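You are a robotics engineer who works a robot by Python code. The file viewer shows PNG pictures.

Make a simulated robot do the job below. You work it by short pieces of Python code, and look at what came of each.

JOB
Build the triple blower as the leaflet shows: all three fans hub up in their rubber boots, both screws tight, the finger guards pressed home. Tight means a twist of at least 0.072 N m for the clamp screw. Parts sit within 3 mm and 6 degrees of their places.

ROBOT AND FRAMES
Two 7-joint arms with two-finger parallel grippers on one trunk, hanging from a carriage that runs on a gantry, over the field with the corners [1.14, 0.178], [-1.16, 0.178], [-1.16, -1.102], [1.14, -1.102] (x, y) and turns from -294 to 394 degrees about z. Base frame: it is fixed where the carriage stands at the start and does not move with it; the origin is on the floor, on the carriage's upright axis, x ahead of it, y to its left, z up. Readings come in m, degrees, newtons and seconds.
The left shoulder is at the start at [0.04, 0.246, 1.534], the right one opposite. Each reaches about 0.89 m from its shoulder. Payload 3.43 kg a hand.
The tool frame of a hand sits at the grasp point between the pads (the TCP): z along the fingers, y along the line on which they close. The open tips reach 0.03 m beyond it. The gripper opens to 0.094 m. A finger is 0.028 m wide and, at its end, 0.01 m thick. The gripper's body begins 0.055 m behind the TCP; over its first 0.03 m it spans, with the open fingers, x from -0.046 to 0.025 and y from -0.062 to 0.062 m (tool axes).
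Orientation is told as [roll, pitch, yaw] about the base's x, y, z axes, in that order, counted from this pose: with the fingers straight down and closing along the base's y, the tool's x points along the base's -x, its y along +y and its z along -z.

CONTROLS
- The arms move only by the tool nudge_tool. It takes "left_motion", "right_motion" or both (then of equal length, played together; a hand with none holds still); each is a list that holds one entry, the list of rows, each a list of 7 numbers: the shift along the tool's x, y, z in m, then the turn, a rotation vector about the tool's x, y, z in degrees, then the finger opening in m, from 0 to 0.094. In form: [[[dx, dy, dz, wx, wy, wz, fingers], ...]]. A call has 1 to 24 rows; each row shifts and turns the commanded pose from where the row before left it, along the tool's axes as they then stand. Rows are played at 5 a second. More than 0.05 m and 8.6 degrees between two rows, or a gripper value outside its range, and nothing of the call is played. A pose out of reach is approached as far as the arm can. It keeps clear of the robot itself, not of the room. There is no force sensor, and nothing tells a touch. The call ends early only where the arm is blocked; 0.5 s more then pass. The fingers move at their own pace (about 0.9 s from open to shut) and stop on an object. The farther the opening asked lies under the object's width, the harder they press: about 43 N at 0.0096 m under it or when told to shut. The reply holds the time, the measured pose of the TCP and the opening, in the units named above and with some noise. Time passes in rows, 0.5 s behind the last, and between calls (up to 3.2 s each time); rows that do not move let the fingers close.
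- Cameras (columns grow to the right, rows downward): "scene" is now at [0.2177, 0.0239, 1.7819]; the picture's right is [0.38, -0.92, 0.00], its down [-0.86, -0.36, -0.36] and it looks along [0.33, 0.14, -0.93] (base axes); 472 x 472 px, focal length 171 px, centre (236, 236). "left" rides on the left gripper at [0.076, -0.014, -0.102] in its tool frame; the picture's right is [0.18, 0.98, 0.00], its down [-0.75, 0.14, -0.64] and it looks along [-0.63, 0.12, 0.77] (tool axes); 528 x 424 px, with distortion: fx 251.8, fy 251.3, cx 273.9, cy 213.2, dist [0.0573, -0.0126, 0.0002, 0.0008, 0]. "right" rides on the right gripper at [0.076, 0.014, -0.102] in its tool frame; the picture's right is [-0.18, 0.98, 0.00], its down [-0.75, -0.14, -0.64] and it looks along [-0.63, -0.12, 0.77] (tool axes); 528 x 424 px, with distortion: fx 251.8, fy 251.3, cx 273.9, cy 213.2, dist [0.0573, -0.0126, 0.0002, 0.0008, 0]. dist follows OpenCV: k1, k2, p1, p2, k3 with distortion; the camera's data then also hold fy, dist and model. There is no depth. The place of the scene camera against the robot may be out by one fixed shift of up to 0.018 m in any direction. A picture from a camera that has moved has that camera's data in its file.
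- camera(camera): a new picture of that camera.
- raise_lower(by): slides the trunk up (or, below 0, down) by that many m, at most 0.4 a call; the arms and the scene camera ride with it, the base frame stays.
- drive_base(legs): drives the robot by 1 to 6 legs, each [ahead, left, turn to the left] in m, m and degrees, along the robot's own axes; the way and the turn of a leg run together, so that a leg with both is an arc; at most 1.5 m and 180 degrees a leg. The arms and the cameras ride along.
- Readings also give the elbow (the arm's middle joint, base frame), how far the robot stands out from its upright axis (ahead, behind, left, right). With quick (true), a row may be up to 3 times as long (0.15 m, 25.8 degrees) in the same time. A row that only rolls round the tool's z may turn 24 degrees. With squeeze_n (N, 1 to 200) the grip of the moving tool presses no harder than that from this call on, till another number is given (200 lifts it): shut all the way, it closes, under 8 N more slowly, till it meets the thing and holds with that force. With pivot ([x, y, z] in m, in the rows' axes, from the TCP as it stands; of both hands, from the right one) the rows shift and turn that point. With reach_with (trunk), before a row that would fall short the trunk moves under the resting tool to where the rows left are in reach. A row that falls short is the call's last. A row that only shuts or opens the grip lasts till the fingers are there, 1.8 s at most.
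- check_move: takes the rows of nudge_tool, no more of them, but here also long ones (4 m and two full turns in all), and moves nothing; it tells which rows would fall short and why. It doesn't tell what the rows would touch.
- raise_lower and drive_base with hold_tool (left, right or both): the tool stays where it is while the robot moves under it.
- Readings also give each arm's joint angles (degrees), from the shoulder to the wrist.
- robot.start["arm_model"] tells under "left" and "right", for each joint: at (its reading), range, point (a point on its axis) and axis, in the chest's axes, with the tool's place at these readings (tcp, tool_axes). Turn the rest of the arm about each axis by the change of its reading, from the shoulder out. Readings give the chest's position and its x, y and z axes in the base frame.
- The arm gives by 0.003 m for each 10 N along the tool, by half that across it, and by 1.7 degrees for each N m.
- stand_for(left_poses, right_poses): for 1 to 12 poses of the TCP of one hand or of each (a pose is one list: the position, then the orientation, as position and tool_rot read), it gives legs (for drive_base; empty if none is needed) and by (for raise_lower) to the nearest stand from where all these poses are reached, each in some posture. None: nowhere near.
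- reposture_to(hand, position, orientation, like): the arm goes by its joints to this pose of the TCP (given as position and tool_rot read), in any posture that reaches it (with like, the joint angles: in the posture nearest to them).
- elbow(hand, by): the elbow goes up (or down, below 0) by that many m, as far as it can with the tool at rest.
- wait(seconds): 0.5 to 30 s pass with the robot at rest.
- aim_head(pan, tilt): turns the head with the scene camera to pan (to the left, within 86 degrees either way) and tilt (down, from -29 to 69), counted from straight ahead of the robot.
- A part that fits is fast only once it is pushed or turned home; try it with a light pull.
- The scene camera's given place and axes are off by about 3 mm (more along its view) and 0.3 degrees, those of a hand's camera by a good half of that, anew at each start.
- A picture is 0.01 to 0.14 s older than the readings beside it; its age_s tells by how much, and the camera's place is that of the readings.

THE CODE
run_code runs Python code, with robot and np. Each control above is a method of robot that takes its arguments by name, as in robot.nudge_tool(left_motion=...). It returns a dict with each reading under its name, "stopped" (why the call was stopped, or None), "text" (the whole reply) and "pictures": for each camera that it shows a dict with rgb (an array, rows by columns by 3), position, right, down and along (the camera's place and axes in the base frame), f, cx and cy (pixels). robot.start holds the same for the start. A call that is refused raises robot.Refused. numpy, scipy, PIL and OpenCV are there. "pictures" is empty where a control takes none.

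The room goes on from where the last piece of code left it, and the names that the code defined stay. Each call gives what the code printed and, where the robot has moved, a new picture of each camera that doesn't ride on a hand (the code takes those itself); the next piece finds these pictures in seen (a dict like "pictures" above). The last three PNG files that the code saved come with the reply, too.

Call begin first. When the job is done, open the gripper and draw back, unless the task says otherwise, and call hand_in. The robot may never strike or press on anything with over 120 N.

Request:
begin()

```text
The code runs in /workdir/runs/start0.
t: 0.0
left_position: [0.2601, 0.2938, 1.0559]
left_tool_rot: [0.0, 0.0, -0.1]
left_grip_width: 0.0942
left_joint angles: [-28.8, -4.5, 9.3, 127.7, 3.7, -98.7, -14.0]
left_elbow: [-0.0967, 0.2259, 1.2229]
right_position: [0.6128, -0.072, 1.1029]
right_tool_rot: [0.0, 0.0, 0.0]
right_grip_width: 0.0939
right_joint angles: [37.2, -10.4, -13.6, 57.5, 0.6, -95.9, 16.5]
right_elbow: [0.265, -0.1805, 1.2874]
trunk travel left (down, up): [-0.687, 0.094]
robot x, y, heading: [0.0002, -0.0003, -0.2]
stands out: [0.659, 0.164, 0.356, 0.313]
chest position: [-0.0005, -0.0002, 1.5335]
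chest axes: [[1.0, 0.0, 0.0], [0.0, 1.0, 0.0], [0.0, 0.0, 1.0]]
head pan, tilt: [22.5, 68.8]
at 0 s; pictures: scene
```

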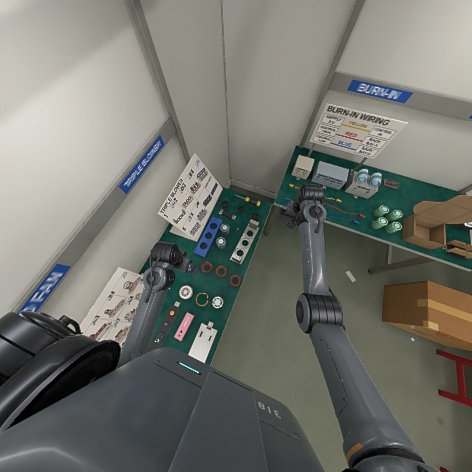

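```python
import json
from PIL import Image
for k,v in robot.start.items():
    if k!='pictures': print(k, ':', v)
print(robot.start['pictures'].keys())
for k,v in robot.start['pictures']['scene'].items():
    if k!='rgb': print(k,v)
def save(p,name,s=1,crop=None):
    im=Image.fromarray(p['rgb'] if isinstance(p,dict) else p)
    if crop: im=im.crop(crop)
    if s!=1: im=im.resize((int(im.width*s),int(im.height*s)),Image.BICUBIC)
    im.save(name)
r=robot.camera(camera='left'); print(r['text']); pl=r['pictures']['left']
print({k:v for k,v in pl.items() if k!='rgb'})
save(pl,'l.png',2)
r=robot.camera(camera='right'); pr=r['pictures']['right']
save(pr,'r.png',2)
save(robot.start['pictures']['scene'],'s.png',5,(120,130,320,380))
```

```text
stopped : None
text : t: 0.0
left_position: [0.2601, 0.2938, 1.0559]
left_tool_rot: [0.0, 0.0, -0.1]
left_grip_width: 0.0942
left_joint angles: [-28.8, -4.5, 9.3, 127.7, 3.7, -98.7, -14.0]
left_elbow: [-0.0967, 0.2259, 1.2229]
right_position: [0.6128, -0.072, 1.1029]
right_tool_rot: [0.0, 0.0, 0.0]
right_grip_width: 0.0939
right_joint angles: [37.2, -10.4, -13.6, 57.5, 0.6, -95.9, 16.5]
right_elbow: [0.265, -0.1805, 1.2874]
trunk travel left (down, up): [-0.687, 0.094]
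robot x, y, heading: [0.0002, -0.0003, -0.2]
stands out: [0.659, 0.164, 0.356, 0.313]
chest position: [-0.0005, -0.0002, 1.5335]
chest axes: [[1.0, 0.0, 0.0], [0.0, 1.0, 0.0], [0.0, 0.0, 1.0]]
head pan, tilt: [22.5, 68.8]
t : 0.0
left_position : [0.2601, 0.2938, 1.0559]
left_tool_rot : [0.0, 0.0, -0.1]
left_grip_width : 0.0942
left_joint angles : [-28.8, -4.5, 9.3, 127.7, 3.7, -98.7, -14.0]
left_elbow : [-0.0967, 0.2259, 1.2229]
right_position : [0.6128, -0.072, 1.1029]
right_tool_rot : [0.0, 0.0, 0.0]
right_grip_width : 0.0939
right_joint angles : [37.2, -10.4, -13.6, 57.5, 0.6, -95.9, 16.5]
right_elbow : [0.265, -0.1805, 1.2874]
trunk travel left (down, up) : [-0.687, 0.094]
robot x, y, heading : [0.0002, -0.0003, -0.2]
stands out : [0.659, 0.164, 0.356, 0.313]
chest position : [-0.0005, -0.0002, 1.5335]
chest axes : [[1.0, 0.0, 0.0], [0.0, 1.0, 0.0], [0.0, 0.0, 1.0]]
head pan, tilt : [22.5, 68.8]
arm_model : {'left': {'at': [-28.76, -4.49, 9.28, 127.72, 3.74, -98.65, -13.98], 'range': [[-66.0, 170.0], [-23.0, 147.0], [-147.0, 147.0], [2.0, 144.0], [-84.0, 84.0], [-115.0, 115.0], [-172.0, 172.0]], 'point': [[0.04, 0.1732, 0.0], [0.04, 0.2462, 0.0], [-0.0088, 0.2382, -0.0888], [-0.0957, 0.2247, -0.3113], [0.1843, 0.2754, -0.2997], [0.2593, 0.294, -0.2879], [0.2593, 0.294, -0.3429]], 'axis': [[0.0, -1.0, 0.0], [0.8766, 0.0, -0.4812], [0.4797, 0.0784, 0.8739], [0.1786, -0.9839, -0.0098], [-0.1461, -0.0364, 0.9886], [0.2417, -0.9704, 0.0], [-0.0001, 0.0, 1.0]], 'slides': [False, False, False, False, False, False, False], 'tcp': [0.2593, 0.294, -0.4779], 'tool_axes': [[-1.0, 0.0, -0.0001], [0.0, 1.0, 0.0], [0.0001, 0.0, -1.0]]}, 'right': {'at': [37.18, -10.44, -13.59, 57.48, 0.56, -95.89, 16.53], 'range': [[-66.0, 170.0], [-23.0, 147.0], [-147.0, 147.0], [2.0, 144.0], [-84.0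, 84.0], [-115.0, 115.0], [-172.0, 172.0]], 'point': [[0.04, -0.1732, 0.0], [0.04, -0.2462, 0.0], [0.1004, -0.2278, -0.0796], [0.2648, -0.1775, -0.246], [0.537, -0.0939, -0.248], [0.6115, -0.0718, -0.24], [0.6115, -0.0718, -0.295]], 'axis': [[0.0, -1.0, 0.0], [-0.7967, 0.0, -0.6044], [0.5944, 0.1813, -0.7835], [0.2937, -0.9559, 0.0016], [0.0986, 0.0286, -0.9947], [0.2844, -0.9587, 0.0006], [0.0001, -0.0006, -1.0]], 'slides': [False, False, False, False, False, False, False], 'tcp': [0.6115, -0.0719, -0.43], 'tool_axes': [[-1.0, 0.0001, -0.0001], [0.0001, 1.0, -0.0006], [0.0001, -0.0006, -1.0]]}}
dict_keys(['scene', 'right', 'left'])
position [0.2177 0.0239 1.7819]
right [ 0.3823 -0.924   0.    ]
down [-0.8612 -0.3563 -0.3624]
along [ 0.3348  0.1385 -0.932 ]
f 170.6
cx 236.0
cy 236.0
age_s 0.04
taken
{'position': array([0.1824, 0.2792, 1.1588]), 'right': array([-1.854e-01,  9.827e-01,  8.000e-04]), 'down': array([0.753 , 0.1416, 0.6426]), 'along': array([ 0.6313,  0.1197, -0.7663]), 'f': 251.8, 'cx': 273.9, 'cy': 213.2, 'fy': 251.3, 'dist': array([ 0.0573, -0.0126,  0.0002,  0.0008,  0.    ]), 'model': 'radial', 'age_s': 0.039}
at 0 s; pictures: l.png, r.png, s.png
```

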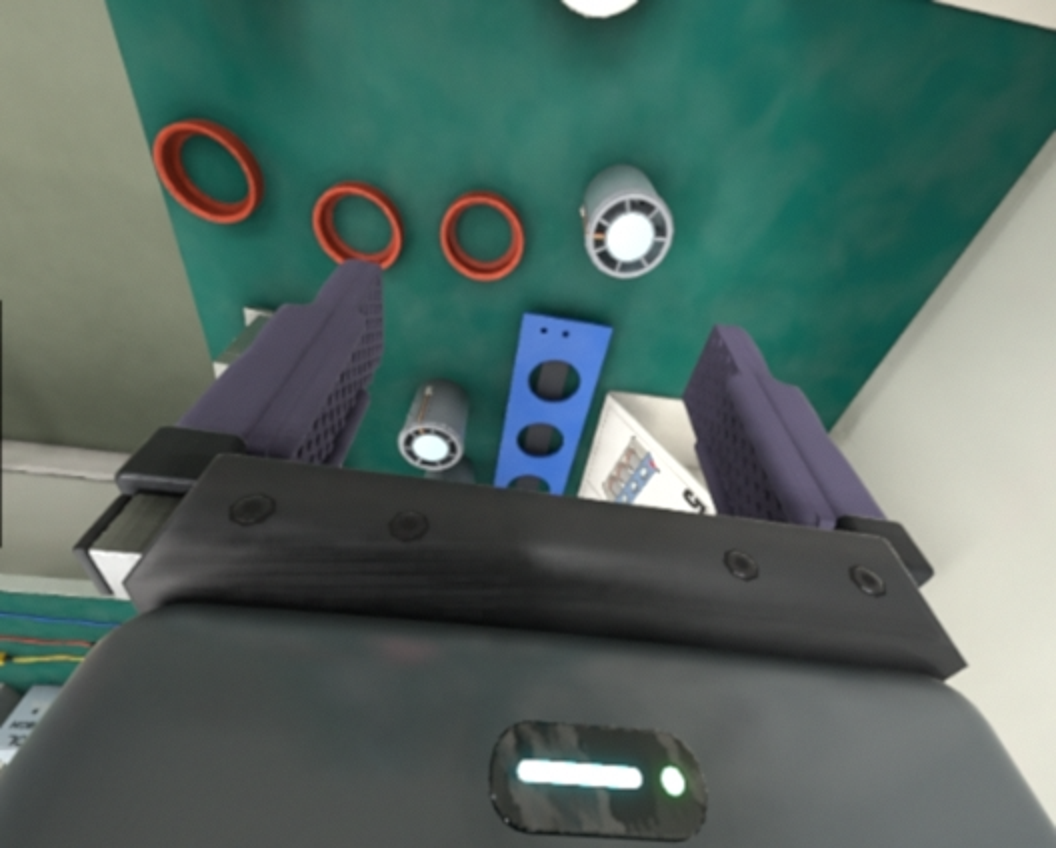

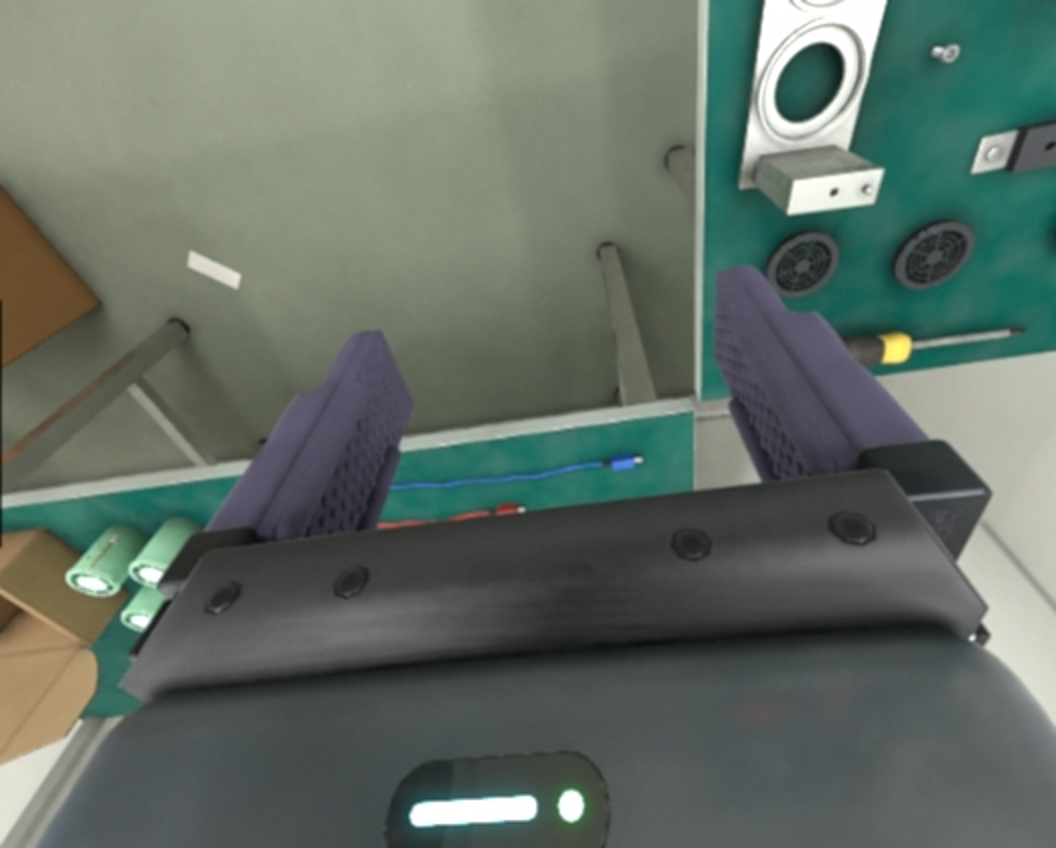

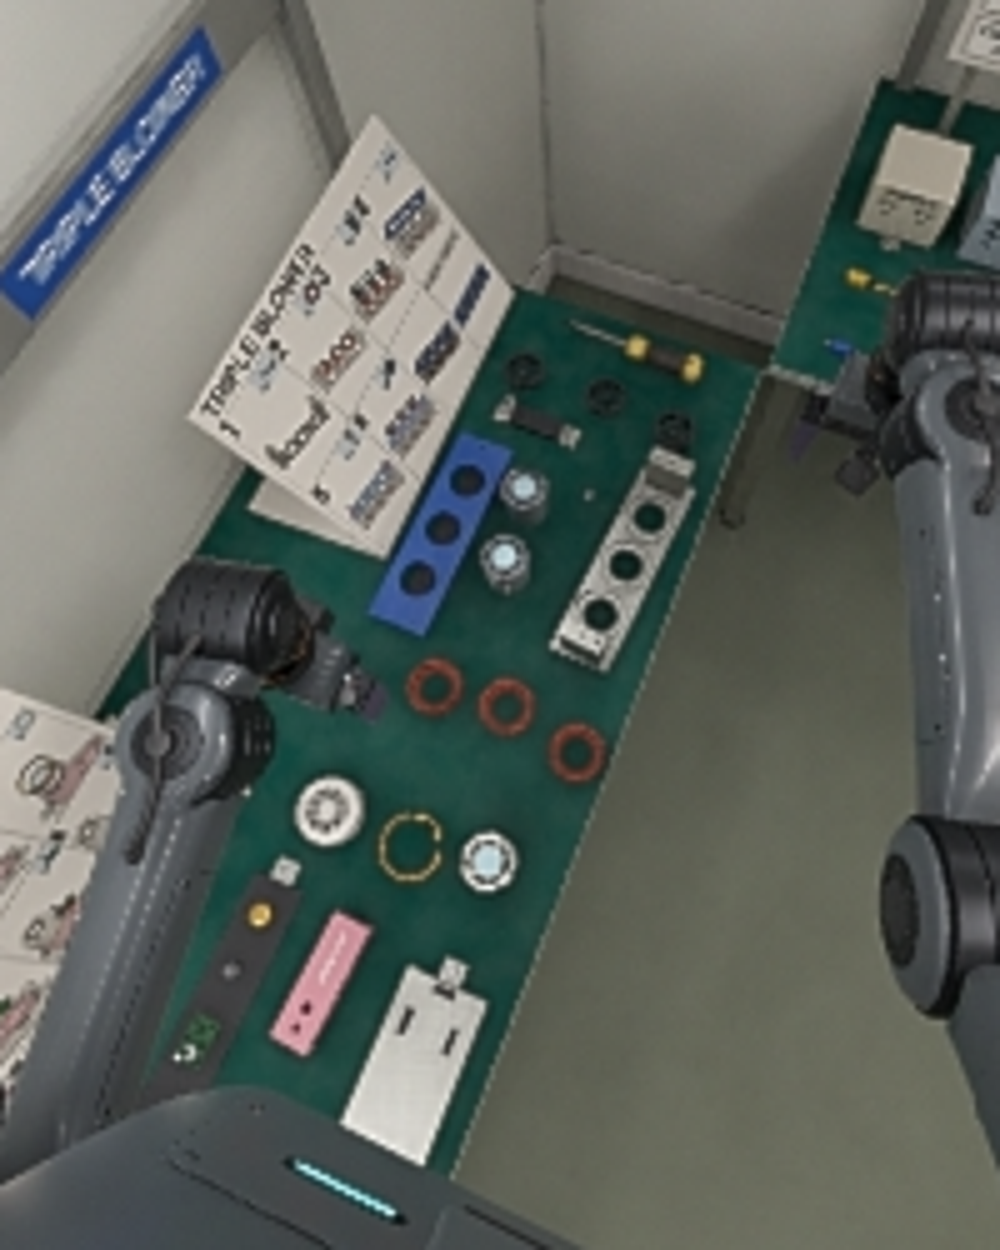

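```python
import cv2, time
from scipy.spatial.transform import Rotation as Rot
np.set_printoptions(precision=4,suppress=True,linewidth=150)
R0=np.diag([-1.,1,-1])
def rpy2R(rpy): return Rot.from_euler('xyz',rpy,degrees=True).as_matrix()@R0
def R2rpy(R): return Rot.from_matrix(R@R0.T).as_euler('xyz',degrees=True)
def Rv(v): return Rot.from_rotvec(np.array(v,float),degrees=True).as_matrix()
def Kmat(p): return np.array([[p['f'],0,p['cx']],[0,p.get('fy',p['f']),p['cy']],[0,0,1.]])
def Rc(p): 
    M=np.array([p['right'],p['down'],p['along']]).T
    return M
def ray(p,uv):
    uv=np.array(uv,float).reshape(-1,1,2)
    d=p.get('dist',np.zeros(5))
    n=cv2.undistortPointsIter(uv,Kmat(p),np.array(d,float),None,None,(cv2.TERM_CRITERIA_COUNT|cv2.TERM_CRITERIA_EPS,50,1e-10)).reshape(-1,2)
    v=np.c_[n,np.ones(len(n))]@Rc(p).T
    v/=np.linalg.norm(v,axis=1)[:,None]
    return v if len(v)>1 else v[0]
def onz(p,uv,z):
    v=ray(p,uv); o=np.array(p['position'])
    t=(z-o[2])/v[...,2]
    return o+v*np.array(t)[...,None]
def proj(p,X):
    X=np.array(X,float).reshape(-1,3)
    c=(X-p['position'])@Rc(p)
    uv,_=cv2.projectPoints(c,np.zeros(3),np.zeros(3),Kmat(p),np.array(p.get('dist',np.zeros(5)),float))
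    uv=uv.reshape(-1,2)
    return uv if len(uv)>1 else uv[0]
def tri(obs):
    A=np.zeros((3,3));b=np.zeros(3)
    for p,uv in obs:
        v=ray(p,uv);M=np.eye(3)-np.outer(v,v);A+=M;b+=M@p['position']
    X=np.linalg.solve(A,b)
    return X,[np.round(proj(p,X)-uv,1) for p,uv in obs]
ps=robot.start['pictures']['scene']
def S(u,v): return (120+u/5-0.4,130+v/5-0.4)
print(tri([(ps,S(434,686)),(pl,(241,118))]))
print(tri([(ps,S(506,705)),(pl,(179,113.5))]))
print(tri([(ps,S(577,752)),(pl,(104,85.5))]))
print(tri([(ps,S(605,396)),(pr,(467,128))]))
for n,uv in dict(tl=(188,417),tr=(375,117),br=(514,291),bl=(385,557),e1=(770,368),e2=(452,1175),back=(200,550)).items(): print(n,onz(ps,S(*uv),0.85))
```

```text
(array([0.3289, 0.2584, 0.7718]), [array([0.2, 0.7]), array([1.5, 2.6])])
(array([0.3389, 0.1693, 0.7784]), [array([0.1, 0.9]), array([2. , 3.7])])
(array([0.321 , 0.0728, 0.7791]), [array([-0. ,  0.9]), array([2.2, 4.1])])
(array([0.7538, 0.2144, 0.8019]), [array([-0.2,  0.6]), array([0.2, 2.6])])
tl [0.5072 0.6711 0.85  ]
tr [1.0329 0.685  0.85  ]
br [0.8329 0.3753 0.85  ]
bl [0.4365 0.3615 0.85  ]
e1 [0.8495 0.0275 0.85  ]
e2 [-0.0704  0.0322  0.85  ]
back [0.3619 0.5642 0.85  ]
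at 0 s; pictures: none, as the robot has not moved
```

```python
ST={'r':robot.start}
GR={'left':0.094,'right':0.094}
def upd(r):
    ST['r']={**ST['r'],**r}; return r
def pose(h):
    r=ST['r']; return np.array(r[h+'_position'],float),rpy2R(r[h+'_tool_rot'])
CMD={h:pose(h) for h in ('left','right')}
def resync(h=None):
    for k in ([h] if h else ['left','right']): CMD[k]=pose(k)
def stat(h=None):
    r=ST['r']
    for k in ([h] if h else ['left','right']):
        print(k,r[k+'_position'],r[k+'_tool_rot'],'w',r[k+'_grip_width'],'q',r[k+'_joint angles'],'err mm',np.round((pose(k)[0]-CMD[k][0])*1000,1))
def mkrows(p0,Ra,p1,Rb,g,step=0.04,astep=8,n=None):
    rv=Rot.from_matrix(Ra.T@Rb).as_rotvec(degrees=True)
    if n is None: n=int(max(1,np.ceil(np.linalg.norm(p1-p0)/step-1e-9),np.ceil(np.linalg.norm(rv)/astep-1e-9)))
    rows=[];R=Ra.copy()
    for i in range(n):
        d=R.T@((p1-p0)/n)
        rows.append([*map(float,d),*map(float,rv/n),float(g)])
        R=R@Rv(rv/n)
    return rows
def play(h,rows,**kw):
    for i in range(0,len(rows),24):
        ch=rows[i:i+24]
        r=upd(robot.nudge_tool(**{h+'_motion':[ch]},**kw))
        p,R=CMD[h]
        for row in ch:
            p=p+R@np.array(row[:3]);R=R@Rv(row[3:6])
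        CMD[h]=(p,R); GR[h]=ch[-1][6]
        if r['stopped']:
            print('STOPPED',r['stopped']); resync(h); return r
    return r
def move(h,p=None,R=None,g=None,step=0.04,astep=8,d=None,n=None,**kw):
    p0,Ra=CMD[h]
    p1=p0.copy() if p is None else np.array(p,float)
    if d is not None: p1=p1+np.array(d,float)
    if R is None: R=Ra
    R=np.array(R,float)
    if R.shape==(3,): R=rpy2R(R)
    return play(h,mkrows(p0,Ra,p1,R,GR[h] if g is None else g,step,astep,n),**kw)
def grip(h,g,**kw):
    r=play(h,[[0,0,0,0,0,0,float(g)]],**kw); return r
def chk(h,p,R):
    p0,Ra=CMD[h]
    R=np.array(R,float)
    if R.shape==(3,): R=rpy2R(R)
    rows=mkrows(p0,Ra,np.array(p,float),R,GR[h])
    if len(rows)>24: rows=mkrows(p0,Ra,np.array(p,float),R,GR[h],n=24)
    r=robot.check_move(**{h+'_motion':[rows]}); print(r['text']); return r
def cam(h,name=None,s=2,crop=None):
    r=robot.camera(camera=h); upd(r); p=r['pictures'][h]
    if name: save(p,name,s,crop)
    return p
r=move('right',[0.30,-0.27,1.2]); print(r['text'])
r=move('left',[0.30,0.27,1.2]); stat()
for i in range(4):
    r=upd(robot.wait(seconds=0.5)); stat('left')
```

```text
t: 5.4
left_position: [0.2605, 0.2941, 1.0561]
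left_tool_rot: [0.0, 0.0, -0.1]
left_grip_width: 0.0942
left_joint angles: [-28.7, -4.6, 9.4, 127.7, 3.6, -98.6, -14.0]
left_elbow: [-0.0933, 0.2248, 1.2194]
right_position: [0.2983, -0.2679, 1.1999]
right_tool_rot: [0.2, -0.3, 0.0]
right_grip_width: 0.0939
right_joint angles: [97.1, 62.3, -114.6, 139.1, -75.1, -11.8, 164.7]
right_elbow: [0.2242, -0.5331, 1.5438]
right joints allow a turn about the tool's z of: [0.0, -330.0]
trunk travel left (down, up): [-0.687, 0.094]
robot x, y, heading: [0.0002, -0.0003, -0.2]
stands out: [0.368, 0.164, 0.356, 0.605]
chest position: [-0.0003, -0.0001, 1.5336]
chest axes: [[1.0, 0.0001, 0.0003], [-0.0001, 1.0, 0.0002], [-0.0003, -0.0002, 1.0]]
head pan, tilt: [22.5, 68.8]
left [0.2617, 0.2918, 1.0662] [0.0, 0.0, -0.1] w 0.0942 q [-28.2, -4.0, 8.9, 129.0, 3.5, -100.5, -13.2] err mm [ -38.3   21.8 -133.8]
right [0.2972, -0.2698, 1.198] [0.1, -0.2, -0.1] w 0.0939 q [97.0, 62.2, -114.6, 139.1, -75.2, -11.7, 164.7] err mm [-2.8  0.2 -2. ]
left [0.2618, 0.2918, 1.066] [0.0, 0.0, -0.1] w 0.0942 q [-28.2, -4.1, 8.9, 129.0, 3.5, -100.5, -13.2] err mm [ -38.2   21.8 -134. ]
left [0.2618, 0.2917, 1.066] [0.0, 0.0, -0.1] w 0.0942 q [-28.2, -4.1, 8.9, 129.0, 3.5, -100.5, -13.2] err mm [ -38.2   21.7 -134. ]
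left [0.2618, 0.2917, 1.066] [0.0, 0.0, -0.1] w 0.0942 q [-28.2, -4.1, 8.9, 129.0, 3.5, -100.5, -13.2] err mm [ -38.2   21.7 -134. ]
left [0.2618, 0.2918, 1.066] [0.0, 0.0, -0.1] w 0.0942 q [-28.2, -4.1, 8.9, 129.0, 3.5, -100.5, -13.2] err mm [ -38.2   21.8 -134. ]
at 8 s; pictures: scene
```

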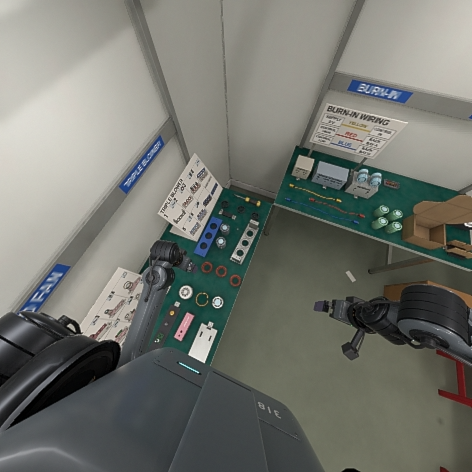

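```python
print(ST['r']['text']); print([k for k in ST['r']])
resync()
chk('left',[0.30,0.27,1.2],[0,0,0])
chk('left',[0.40,0.27,1.1],[0,0,0])
```

```text
t: 8.0
left_position: [0.2618, 0.2918, 1.066]
left_tool_rot: [0.0, 0.0, -0.1]
left_grip_width: 0.0942
left_joint angles: [-28.2, -4.1, 8.9, 129.0, 3.5, -100.5, -13.2]
left_elbow: [-0.0894, 0.2236, 1.2209]
right_position: [0.2974, -0.2697, 1.198]
right_tool_rot: [0.1, -0.2, -0.1]
right_grip_width: 0.0939
right_joint angles: [97.0, 62.2, -114.6, 139.1, -75.2, -11.7, 164.7]
right_elbow: [0.2253, -0.5326, 1.5451]
trunk travel left (down, up): [-0.687, 0.094]
robot x, y, heading: [0.0002, -0.0003, -0.2]
stands out: [0.368, 0.161, 0.354, 0.605]
chest position: [-0.0005, -0.0002, 1.5336]
chest axes: [[1.0, 0.0, 0.0], [0.0, 1.0, 0.0], [0.0, 0.0, 1.0]]
head pan, tilt: [22.5, 68.8]
['stopped', 'text', 't', 'left_position', 'left_tool_rot', 'left_grip_width', 'left_joint angles', 'left_elbow', 'right_position', 'right_tool_rot', 'right_grip_width', 'right_joint angles', 'right_elbow', 'trunk travel left (down, up)', 'robot x, y, heading', 'stands out', 'chest position', 'chest axes', 'head pan, tilt', 'pictures', 'arm_model', "right joints allow a turn about the tool's z of", 'left hand out of reach, approached as far as the arm can', "left joints allow a turn about the tool's z of"]
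left hand would fall short: row 1, 2, 3, 4 (row 1: the arm would meet the robot's body; short by 0.035 m and 0.0 degrees; another posture of the arm reaches the last pose; with reach_with the robot looks for a place from which the rows are in reach)
left hand would fall short: row 1, 2, 3, 4 (row 1: the arm would meet the robot's body; short by 0.034 m and 0.0 degrees; another posture of the arm reaches the last pose; with reach_with the robot looks for a place from which the rows are in reach)
at 8 s; pictures: scene
```

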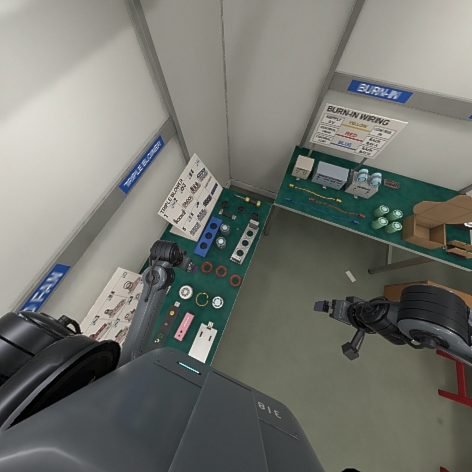

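```python
AM=robot.start['arm_model']
def fk(h,q,full=False):
    m=AM[h]; R=np.eye(3); t=np.zeros(3); pts=[];axs=[]
    for i in range(7):
        a=np.array(m['axis'][i],float);a/=np.linalg.norm(a);p=np.array(m['point'][i])
        pts.append(R@p+t);axs.append(R@a)
        Ri=Rv(a*(q[i]-m['at'][i])); t=t+R@(p-Ri@p); R=R@Ri
    P=R@np.array(m['tcp'])+t; Rt=R@np.array(m['tool_axes']).T
    return (P,Rt,np.array(pts),np.array(axs)) if full else (P,Rt)
def chest():
    r=ST['r']; return np.array(r['chest position']),np.array(r['chest axes']).T
for h in ('left','right'):
    c,C=chest(); P,Rt=fk(h,ST['r'][h+'_joint angles']); print(c+C@P,R2rpy(C@Rt),pose(h)[0])
print(fk('left',[0]*7,True))
def play(h,rows,**kw):
    for i in range(0,len(rows),24):
        ch=rows[i:i+24]
        r=robot.nudge_tool(**{h+'_motion':[ch]},**kw); upd(r)
        p,R=CMD[h]
        for row in ch:
            p=p+R@np.array(row[:3]);R=R@Rv(row[3:6])
        CMD[h]=(p,R); GR[h]=ch[-1][6]
        odd=[k for k in r if k not in robot.start and 'allow a turn' not in k]
        for k in odd: print('NOTE',k,r[k])
        if r['stopped'] or any('reach' in k for k in odd):
            print('STOPPED',r['stopped']); resync(h); raise RuntimeError('move fell short: '+r['text'])
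    return r
ims=[]
for pan,tilt in [(-70,40),(0,35),(70,40)]:
    upd(robot.aim_head(pan=pan,tilt=tilt)); p=cam('scene'); ims.append(p['rgb'])
save(np.hstack(ims),'s.png',1.4)
```

```text
[0.2617 0.292  1.0662] [-0.0115 -0.047   0.0108] [0.2618 0.2918 1.066 ]
[ 0.296  -0.2689  1.1996] [ 0.0206 -0.1307 -0.0232] [ 0.2974 -0.2697  1.198 ]
(array([ 0.0399,  0.2461, -0.8901]), array([[-1.    ,  0.0001, -0.0001],
       [ 0.0001,  1.    , -0.0001],
       [ 0.0001, -0.0001, -1.    ]]), array([[ 0.04  ,  0.1732,  0.    ],
       [ 0.04  ,  0.2462,  0.    ],
       [ 0.0399,  0.2462, -0.1016],
       [ 0.0712,  0.2462, -0.3388],
       [ 0.0399,  0.2462, -0.6219],
       [ 0.04  ,  0.2461, -0.7001],
       [ 0.0399,  0.2461, -0.7551]]), array([[ 0.    , -1.    ,  0.    ],
       [ 1.    ,  0.    , -0.0001],
       [ 0.0001,  0.0001,  1.    ],
       [ 0.    , -1.    ,  0.0001],
       [ 1.    , -0.    , -0.0001],
       [-0.    , -1.    ,  0.0001],
       [ 0.0001,  0.0001,  1.    ]]))
at 14 s; pictures: scene, s.png
```

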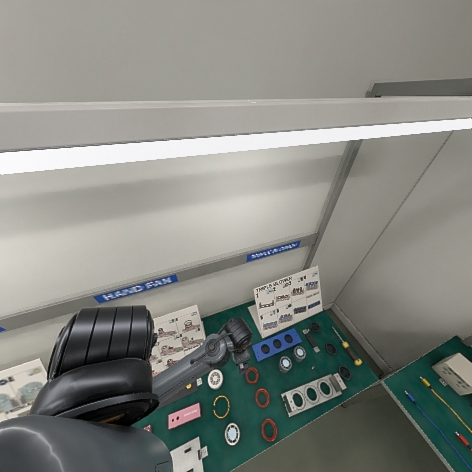

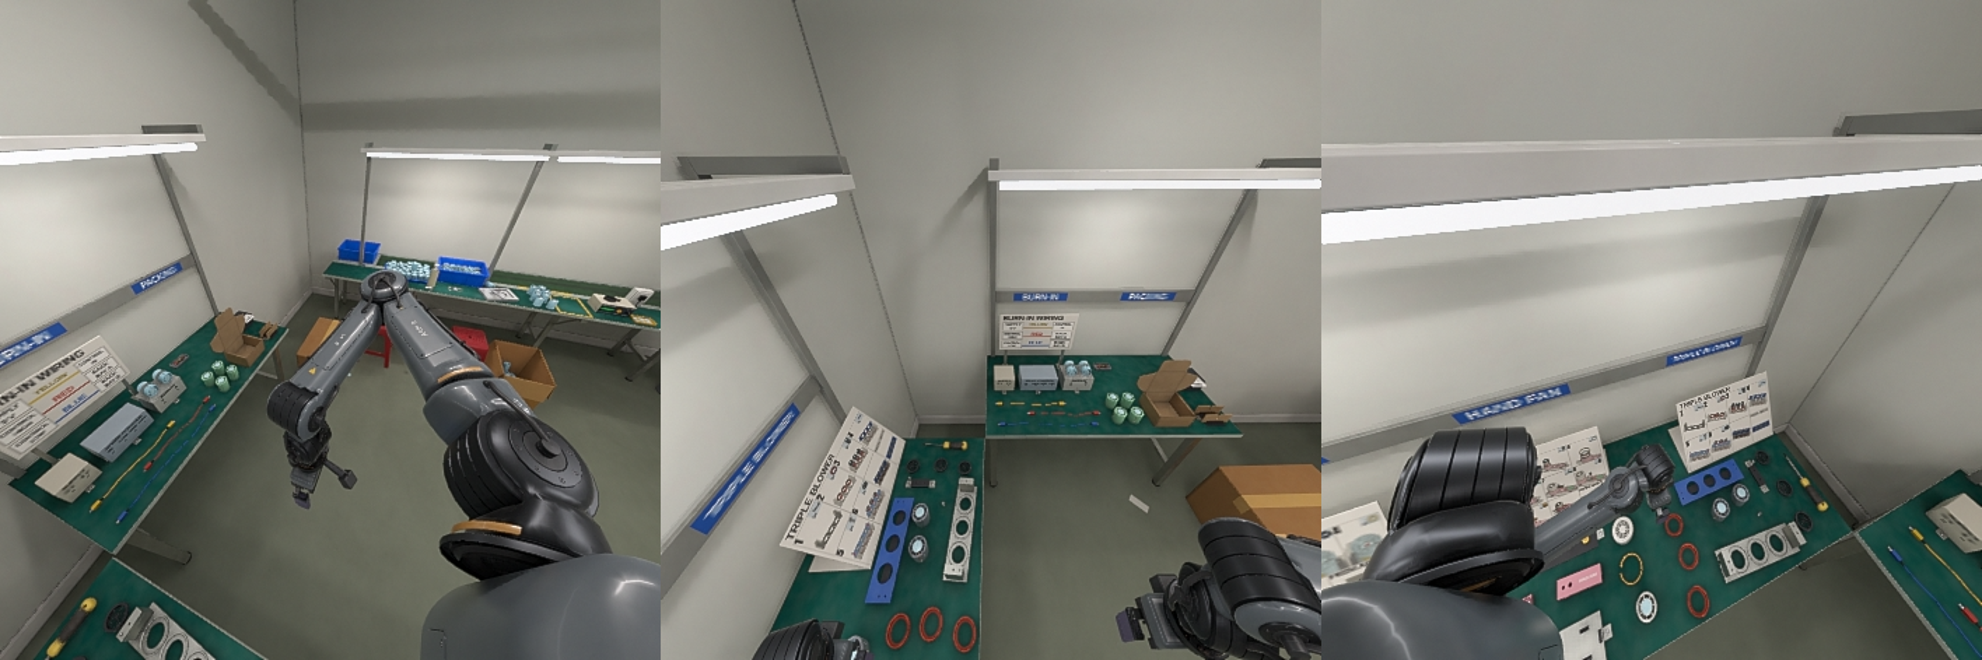

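```python
from scipy.optimize import least_squares
def ik(h,P,R,q0,w=0.002,cpose=None):
    c,C=cpose or chest(); Pc=C.T@(np.array(P)-c); Rcx=C.T@R
    rg=np.array(AM[h]['range']); q0=np.clip(np.array(q0,float),rg[:,0]+1,rg[:,1]-1)
    def f(q):
        p,Rr=fk(h,q); return np.r_[(p-Pc)*1000,Rot.from_matrix(Rr.T@Rcx).as_rotvec(degrees=True)*5,(q-q0)*w*np.array([1,3,2,1,1,1,.3])]
    s=least_squares(f,q0,bounds=(rg[:,0],rg[:,1]))
    return s.x,np.linalg.norm(s.fun[:6])
def repos(h,P,R,like=None):
    R=np.array(R,float)
    if R.shape==(3,): R=rpy2R(R)
    kw={} if like is None else dict(like=[float(x) for x in like])
    r=upd(robot.reposture_to(hand=h,position=[float(x) for x in P],orientation=[float(x) for x in R2rpy(R)],**kw))
    CMD[h]=(np.array(P,float),R)
    if r['stopped']: print('STOPPED',r['stopped']); resync(h)
    stat(h); return r
def drive(legs,**kw):
    r=upd(robot.drive_base(legs=legs,**kw)); 
    if r['stopped']: print('STOPPED',r['stopped'])
    upd(robot.wait(seconds=0.5)); resync(); print('base',ST['r']['robot x, y, heading'],ST['r']['chest position']); return r
def trunk(by,**kw):
    r=upd(robot.raise_lower(by=by,**kw))
    if r['stopped']: print('STOPPED',r['stopped'])
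    upd(robot.wait(seconds=0.5)); resync(); print('chest',ST['r']['chest position']); return r
q,e=ik('right',[0.38,-0.28,1.08],rpy2R([0,0,0]),[0,15,0,100,0,-90,0]); print(q,e)
repos('right',[0.38,-0.28,1.08],[0,0,0],q)
q,e=ik('left',[0.38,0.28,1.08],rpy2R([0,0,0]),[0,15,0,100,0,-90,0]); print(q,e)
drive([[0,-0.33,0]])
repos('left',[0.38,0.28-0.33,1.08],[0,0,0],q)
```

```text
[  -7.0261    6.6809   -3.1104  114.0286   20.9151 -107.6992  -16.0794] 5.9779843630909385e-05
Traceback (most recent call last):
  File "code6", line 27, in <module>
    repos('right',[0.38,-0.28,1.08],[0,0,0],q)
    ~~~~~^^^^^^^^^^^^^^^^^^^^^^^^^^^^^^^^^^^^^
  File "code6", line 14, in repos
    r=upd(robot.reposture_to(hand=h,position=[float(x) for x in P],orientation=[float(x) for x in R2rpy(R)],**kw))
          ~~~~~~~~~~~~~~~~~~^^^^^^^^^^^^^^^^^^^^^^^^^^^^^^^^^^^^^^^^^^^^^^^^^^^^^^^^^^^^^^^^^^^^^^^^^^^^^^^^^^^^^
Refused: it found no way there; nothing moved
at 14 s; pictures: scene
```

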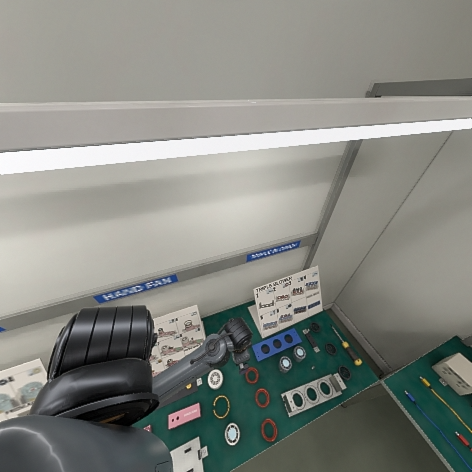

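```python
drive([[0,-0.33,0]])
move('right',d=[0.12,0,-0.16]); stat('right')
r=upd(robot.elbow(hand='right',by=-0.3)); print(r['text'])
```

```text
base [-0.0058, -0.3214, -0.3] [-0.0005, -0.3226, 1.5335]
right [0.4169, -0.5926, 1.0392] [0.1, -0.1, 0.1] w 0.0939 q [79.1, 45.0, -118.4, 98.7, -55.1, -12.9, 141.7] err mm [ 0.5  0.1 -0.5]
t: 20.0
left_position: [0.2617, -0.0311, 1.0663]
left_tool_rot: [0.0, 0.0, -0.2]
left_grip_width: 0.0942
left_joint angles: [-28.2, -4.0, 8.8, 129.0, 3.7, -100.5, -13.3]
left_elbow: [-0.0912, -0.0925, 1.2213]
right_position: [0.417, -0.5922, 1.0397]
right_tool_rot: [0.1, -0.2, 0.0]
right_grip_width: 0.0939
right_joint angles: [39.5, 45.4, -59.7, 94.0, -81.8, -33.5, 126.7]
right_elbow: [0.2146, -0.791, 1.3463]
right hand out of reach, approached as far as the arm can: row 1
trunk travel left (down, up): [-0.687, 0.094]
robot x, y, heading: [-0.0058, -0.3215, -0.3]
stands out: [0.506, 0.16, 0.354, 0.551]
chest position: [-0.0004, -0.3227, 1.5331]
chest axes: [[1.0, -0.0016, 0.0001], [0.0016, 1.0, -0.0001], [-0.0001, 0.0001, 1.0]]
head pan, tilt: [70.1, 40.0]
at 20 s; pictures: scene
```

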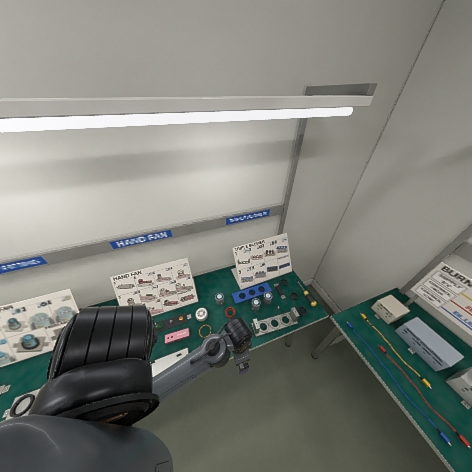

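```python
resync()
for h,y in (('right',-0.32-0.28),('left',-0.32+0.28)):
    P=[0.40,y,1.04]
    q,e=ik(h,P,rpy2R([0,0,0]),[0,20,0,100,0,-90,0]); print(q,e)
    try: repos(h,P,[0,0,0],q)
    except robot.Refused as ex: print(h,ex)
print(ST['r']['text'])
```

```text
[  -4.3543    4.9718   -3.8207  105.1299   24.1973 -101.4167  -19.6634] 0.00010944672768524605
right it found no way there; nothing moved
[  -4.4216    5.1263   -3.0968  105.1273   25.1444 -101.4814  -21.1105] 0.00011190910244432066
left it found no way there; nothing moved
t: 20.0
left_position: [0.2617, -0.0311, 1.0663]
left_tool_rot: [0.0, 0.0, -0.2]
left_grip_width: 0.0942
left_joint angles: [-28.2, -4.0, 8.8, 129.0, 3.7, -100.5, -13.3]
left_elbow: [-0.0912, -0.0925, 1.2213]
right_position: [0.417, -0.5922, 1.0397]
right_tool_rot: [0.1, -0.2, 0.0]
right_grip_width: 0.0939
right_joint angles: [39.5, 45.4, -59.7, 94.0, -81.8, -33.5, 126.7]
right_elbow: [0.2146, -0.791, 1.3463]
right hand out of reach, approached as far as the arm can: row 1
trunk travel left (down, up): [-0.687, 0.094]
robot x, y, heading: [-0.0058, -0.3215, -0.3]
stands out: [0.506, 0.16, 0.354, 0.551]
chest position: [-0.0004, -0.3227, 1.5331]
chest axes: [[1.0, -0.0016, 0.0001], [0.0016, 1.0, -0.0001], [-0.0001, 0.0001, 1.0]]
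head pan, tilt: [70.1, 40.0]
at 20 s; pictures: scene
```

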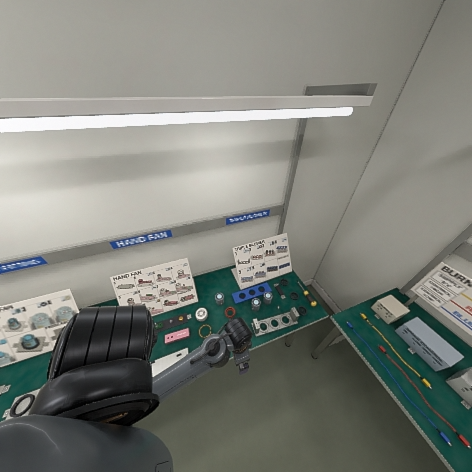

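```python
drive([[0,0,90]])
drive([[0,-0.50,0]])
upd(robot.aim_head(pan=0,tilt=60))
print(ST['r']['text'])
p=cam('scene','s.png',3)
```

```text
base [-0.0009, -0.3223, 90.1] [-0.0005, -0.3226, 1.5331]
base [0.4955, -0.3201, 90.0] [0.4976, -0.3192, 1.5329]
t: 30.1
left_position: [0.2037, -0.06, 1.0665]
left_tool_rot: [0.1, 0.0, 90.6]
left_grip_width: 0.0942
left_joint angles: [-28.2, -4.0, 8.8, 129.0, 3.7, -100.5, -13.3]
left_elbow: [0.2696, -0.4142, 1.2192]
right_position: [0.7635, 0.1006, 1.0403]
right_tool_rot: [-0.1, -0.2, 90.4]
right_grip_width: 0.0939
right_joint angles: [39.5, 45.4, -59.8, 94.0, -81.8, -33.5, 126.7]
right_elbow: [0.9626, -0.1006, 1.3446]
trunk travel left (down, up): [-0.686, 0.095]
robot x, y, heading: [0.4955, -0.3201, 90.0]
stands out: [0.506, 0.16, 0.354, 0.551]
chest position: [0.4977, -0.3192, 1.5329]
chest axes: [[-0.0079, 1.0, 0.0], [-1.0, -0.0079, 0.0], [0.0, 0.0, 1.0]]
head pan, tilt: [0.1, 60.1]
at 30 s; pictures: scene, s.png
```

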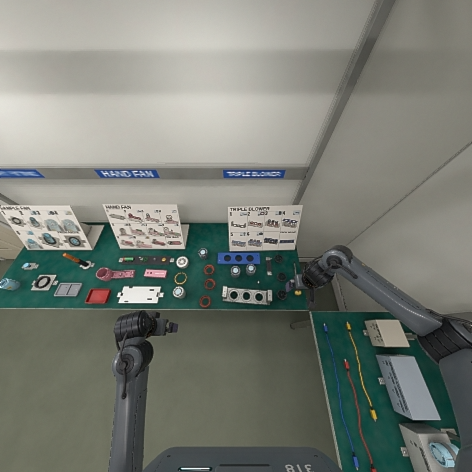

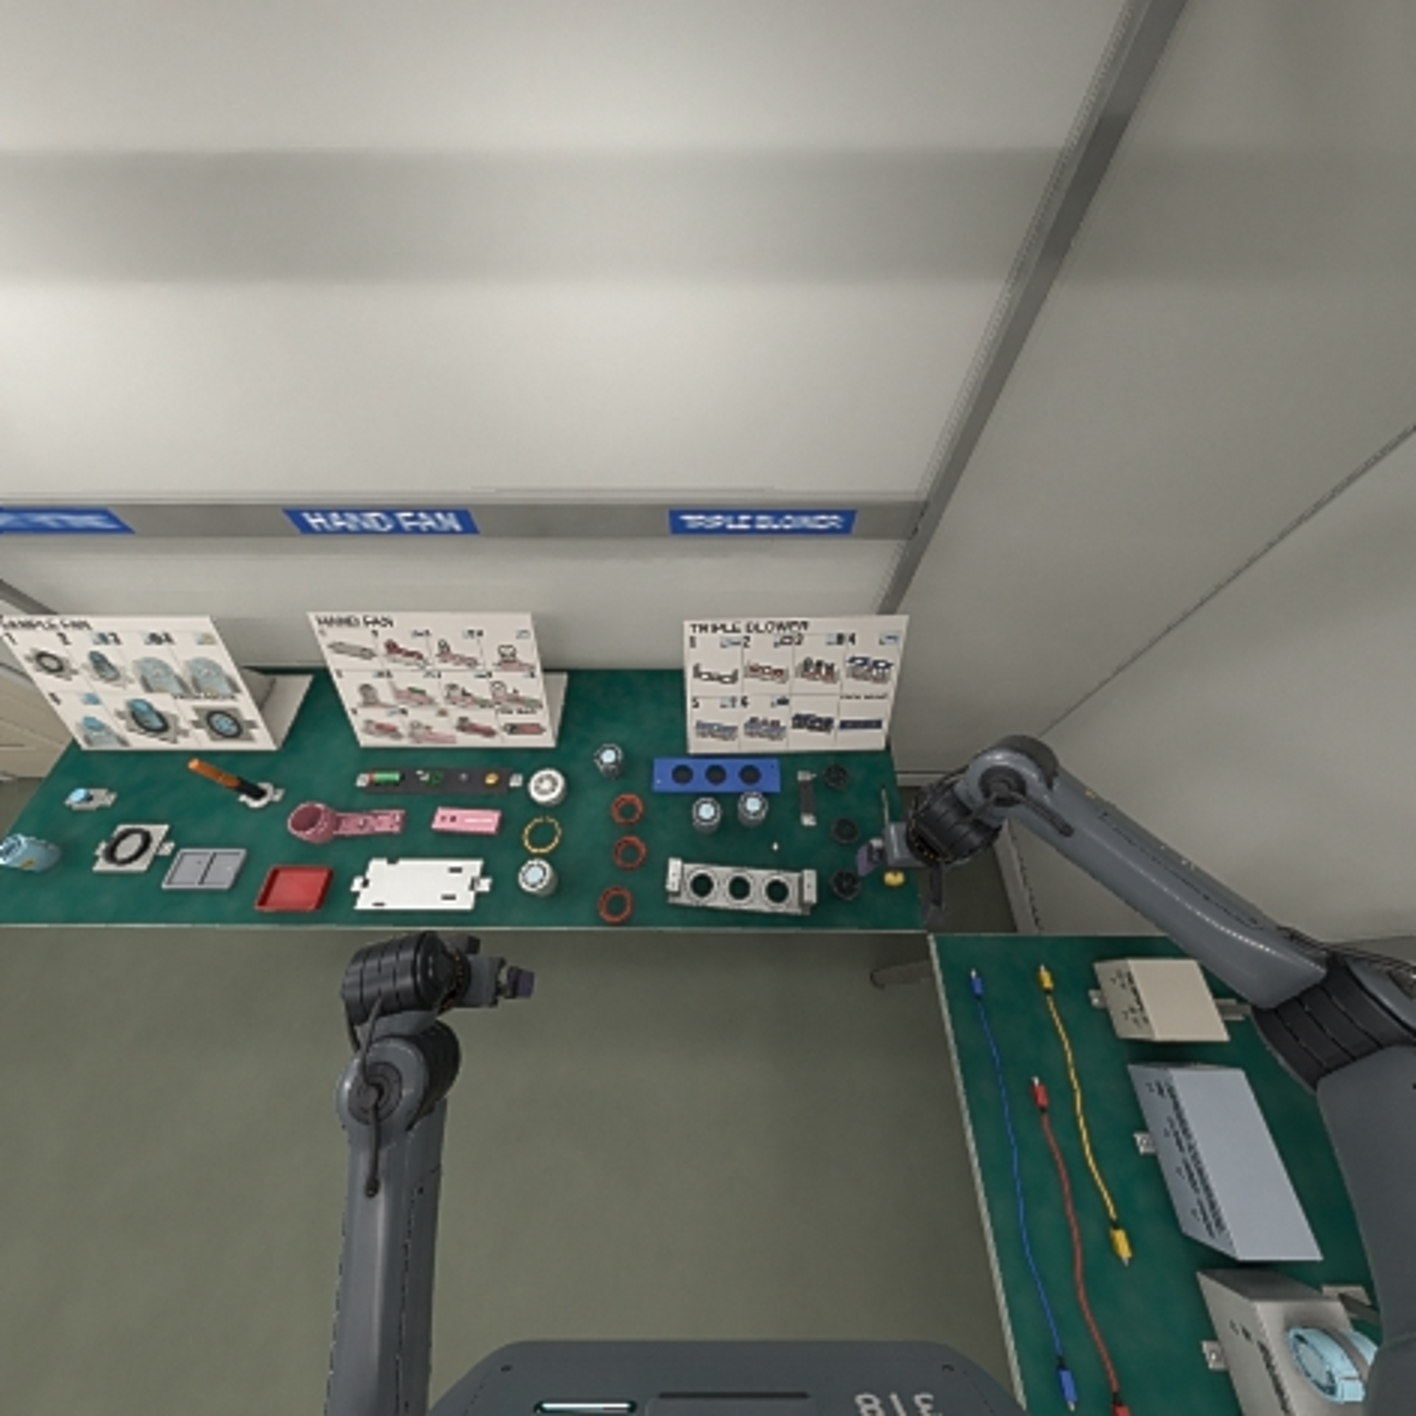

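```python
def TR(yaw=90,tilt=0,side=0):
    # tilt>0: fingers point forward (away from the camera side)
    return Rv([0,0,yaw])@Rv([0,-tilt,0])@Rv([side,0,0])@R0
print(TR(90,50))
ps=cam('scene')
for n,uv in dict(bl=(689,752),br=(886,750)).items(): print(n,onz(ps,(uv[0]/3,uv[1]/3),0.77))
ps0=robot.start['pictures']['scene']
print(tri([(ps0,S(188,417)),(ps,(683/3,620/3))]),tri([(ps0,S(375,117)),(ps,(907/3,616/3))]))
move('right',[0.64,0.24,1.02],TR(90,55)); stat('right')
p=cam('right'); save(np.rot90(p['rgb'],2),'r.png',3)
```

```text
[[-0.     -1.      0.    ]
 [-0.6428  0.      0.766 ]
 [-0.766   0.     -0.6428]]
bl [0.4501 0.3919 0.77  ]
br [0.8833 0.4006 0.77  ]
(array([0.4444, 0.5306, 1.0511]), [array([0.1, 0.1]), array([ 0. , -0.1])]) (array([0.8648, 0.5491, 1.0428]), [array([-0.1, -0.1]), array([-0. ,  0.1])])
right [0.641, 0.239, 1.0208] [0.2, -54.9, 90.0] w 0.0939 q [44.0, 33.6, -97.9, 85.6, 24.4, -51.3, 77.6] err mm [ 1.  -1.   0.8]
at 32 s; pictures: scene, r.png
```

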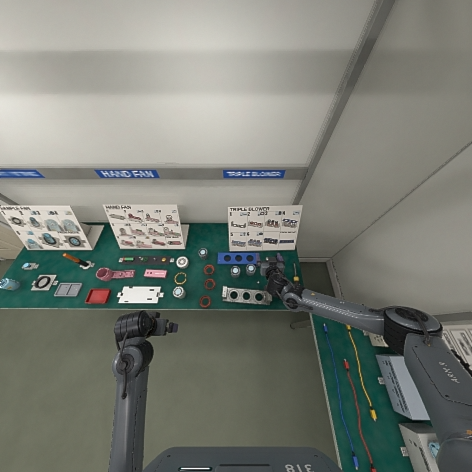

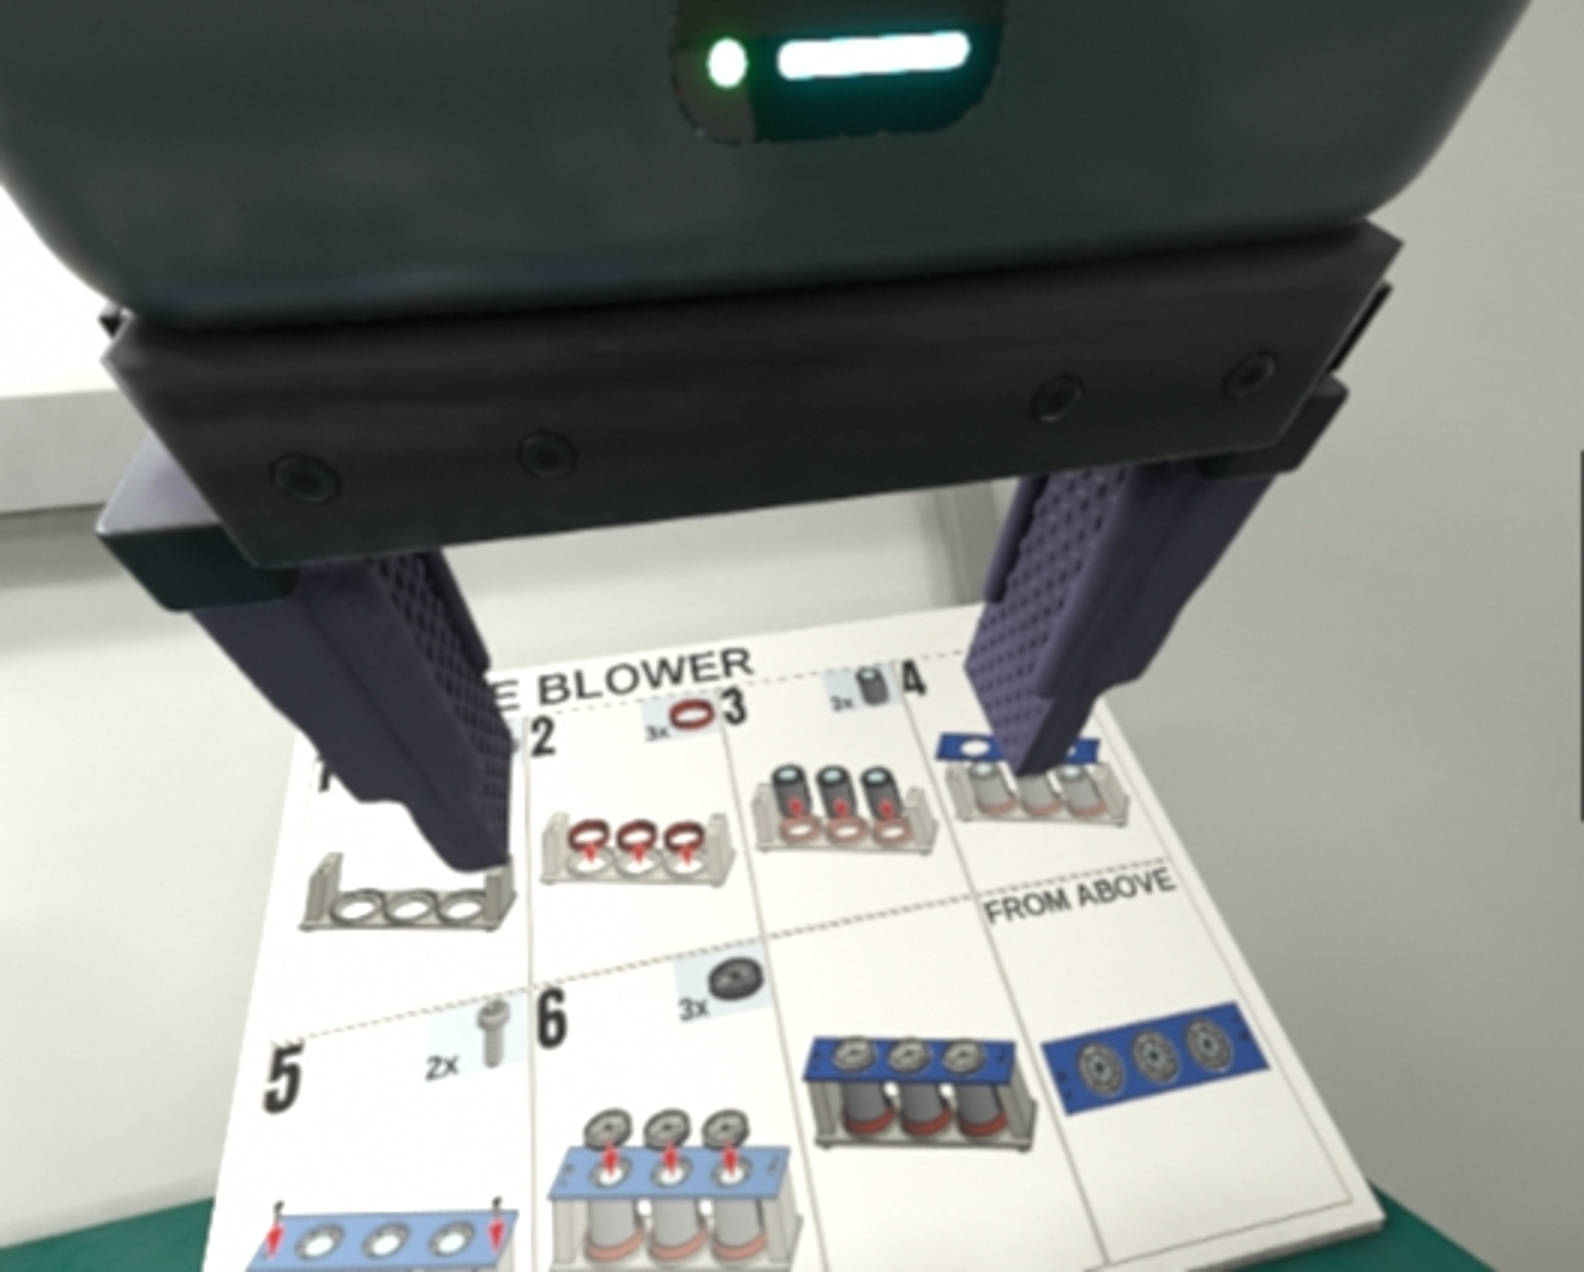

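```python
def rect(p,O,ex,ey,w,h,res):
    # image of plane: O = top-left, ex right, ey down
    u,v=np.meshgrid(np.arange(int(w/res))*res,np.arange(int(h/res))*res)
    X=np.array(O)+u[...,None]*np.array(ex)+v[...,None]*np.array(ey)
    c=(X-p['position'])@Rc(p); z=np.maximum(c[...,2],1e-3); x=c[...,0]/z;y=c[...,1]/z
    k1,k2,p1,p2,k3=p.get('dist',np.zeros(5)); r2=x*x+y*y; bad=r2>2.6
    f=1+k1*r2+k2*r2*r2; xd=x*f+2*p1*x*y+p2*(r2+2*x*x); yd=y*f+p1*(r2+2*y*y)+2*p2*x*y
    U=(p['f']*xd+p['cx']).astype(np.float32);V=(p.get('fy',p['f'])*yd+p['cy']).astype(np.float32)
    if 'dist' in p: U[bad]=-10
    return cv2.remap(p['rgb'],U,V,cv2.INTER_CUBIC)
LO=np.array([0.4444,0.5306,1.0511]);Lx=np.array([0.42,0.0185,0]);Lx/=np.linalg.norm(Lx);Ly=np.array([0.4501,0.3919,0.77])-LO;Ly-=Lx*(Ly@Lx);Ly/=np.linalg.norm(Ly)
LP=[]
for x,y,z in [(0.55,0.40,1.03),(0.75,0.40,1.03),(0.75,0.34,0.92),(0.55,0.34,0.92)]:
    move('right',[x,y,z],TR(90,62)); LP.append(cam('right'))
a=rect(LP[0],LO,Lx,Ly,0.22,0.17,0.00028);b=rect(LP[1],LO+Lx*0.2,Lx,Ly,0.22,0.17,0.00028)
c=rect(LP[3],LO+Ly*0.15,Lx,Ly,0.22,0.17,0.00028);d=rect(LP[2],LO+Lx*0.2+Ly*0.15,Lx,Ly,0.22,0.17,0.00028)
save(np.hstack([a,b]),'a.png');save(np.hstack([c,d]),'b.png')
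move('right',[0.60,0.22,1.02],TR(90,55)); stat('right')
```

```text
NOTE right hand out of reach, approached as far as the arm can row 4 (row 4: joint 3 at its end (1 is at the shoulder); short by 0.028 m and 0.0 degrees)
STOPPED None
Traceback (most recent call last):
  File "code11", line 15, in <module>
    move('right',[x,y,z],TR(90,62)); LP.append(cam('right'))
    ~~~~^^^^^^^^^^^^^^^^^^^^^^^^^^^
  File "code3", line 42, in move
    return play(h,mkrows(p0,Ra,p1,R,GR[h] if g is None else g,step,astep,n),**kw)
  File "code5", line 27, in play
    print('STOPPED',r['stopped']); resync(h); raise RuntimeError('move fell short: '+r['text'])
                                              ^^^^^^^^^^^^^^^^^^^^^^^^^^^^^^^^^^^^^^^^^^^^^^^^^
RuntimeError: move fell short: t: 38.6
left_position: [0.2036, -0.0603, 1.0664]
left_tool_rot: [0.1, 0.0, 90.6]
left_grip_width: 0.0942
left_joint angles: [-28.2, -4.0, 8.8, 129.0, 3.7, -100.5, -13.3]
left_elbow: [0.2709, -0.4166, 1.2218]
right_position: [0.617, 0.3409, 0.9209]
right_tool_rot: [0.6, -62.1, 89.6]
right_grip_width: 0.0939
right_joint angles: [45.0, -6.6, -145.4, 10.6, 4.7, -28.4, 143.3]
right_elbow: [0.6851, -0.0599, 1.2784]
right hand out of reach, approached as far as the arm can: row 4 (row 4: joint 3 at its end (1 is at the shoulder); short by 0.028 m and 0.0 degrees)
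right joints allow a turn about the tool's z of: [40.0, -310.0]
trunk travel left (down, up): [-0.686, 0.095]
robot x, y, heading: [0.4955, -0.3202, 89.9]
stands out: [0.693, 0.161, 0.354, 0.31]
chest position: [0.4976, -0.3201, 1.5329]
chest axes: [[-0.0078, 1.0, -0.0003], [-1.0, -0.0078, 0.0], [0.0, 0.0003, 1.0]]
head pan, tilt: [0.0, 60.1]
at 39 s; pictures: scene
```

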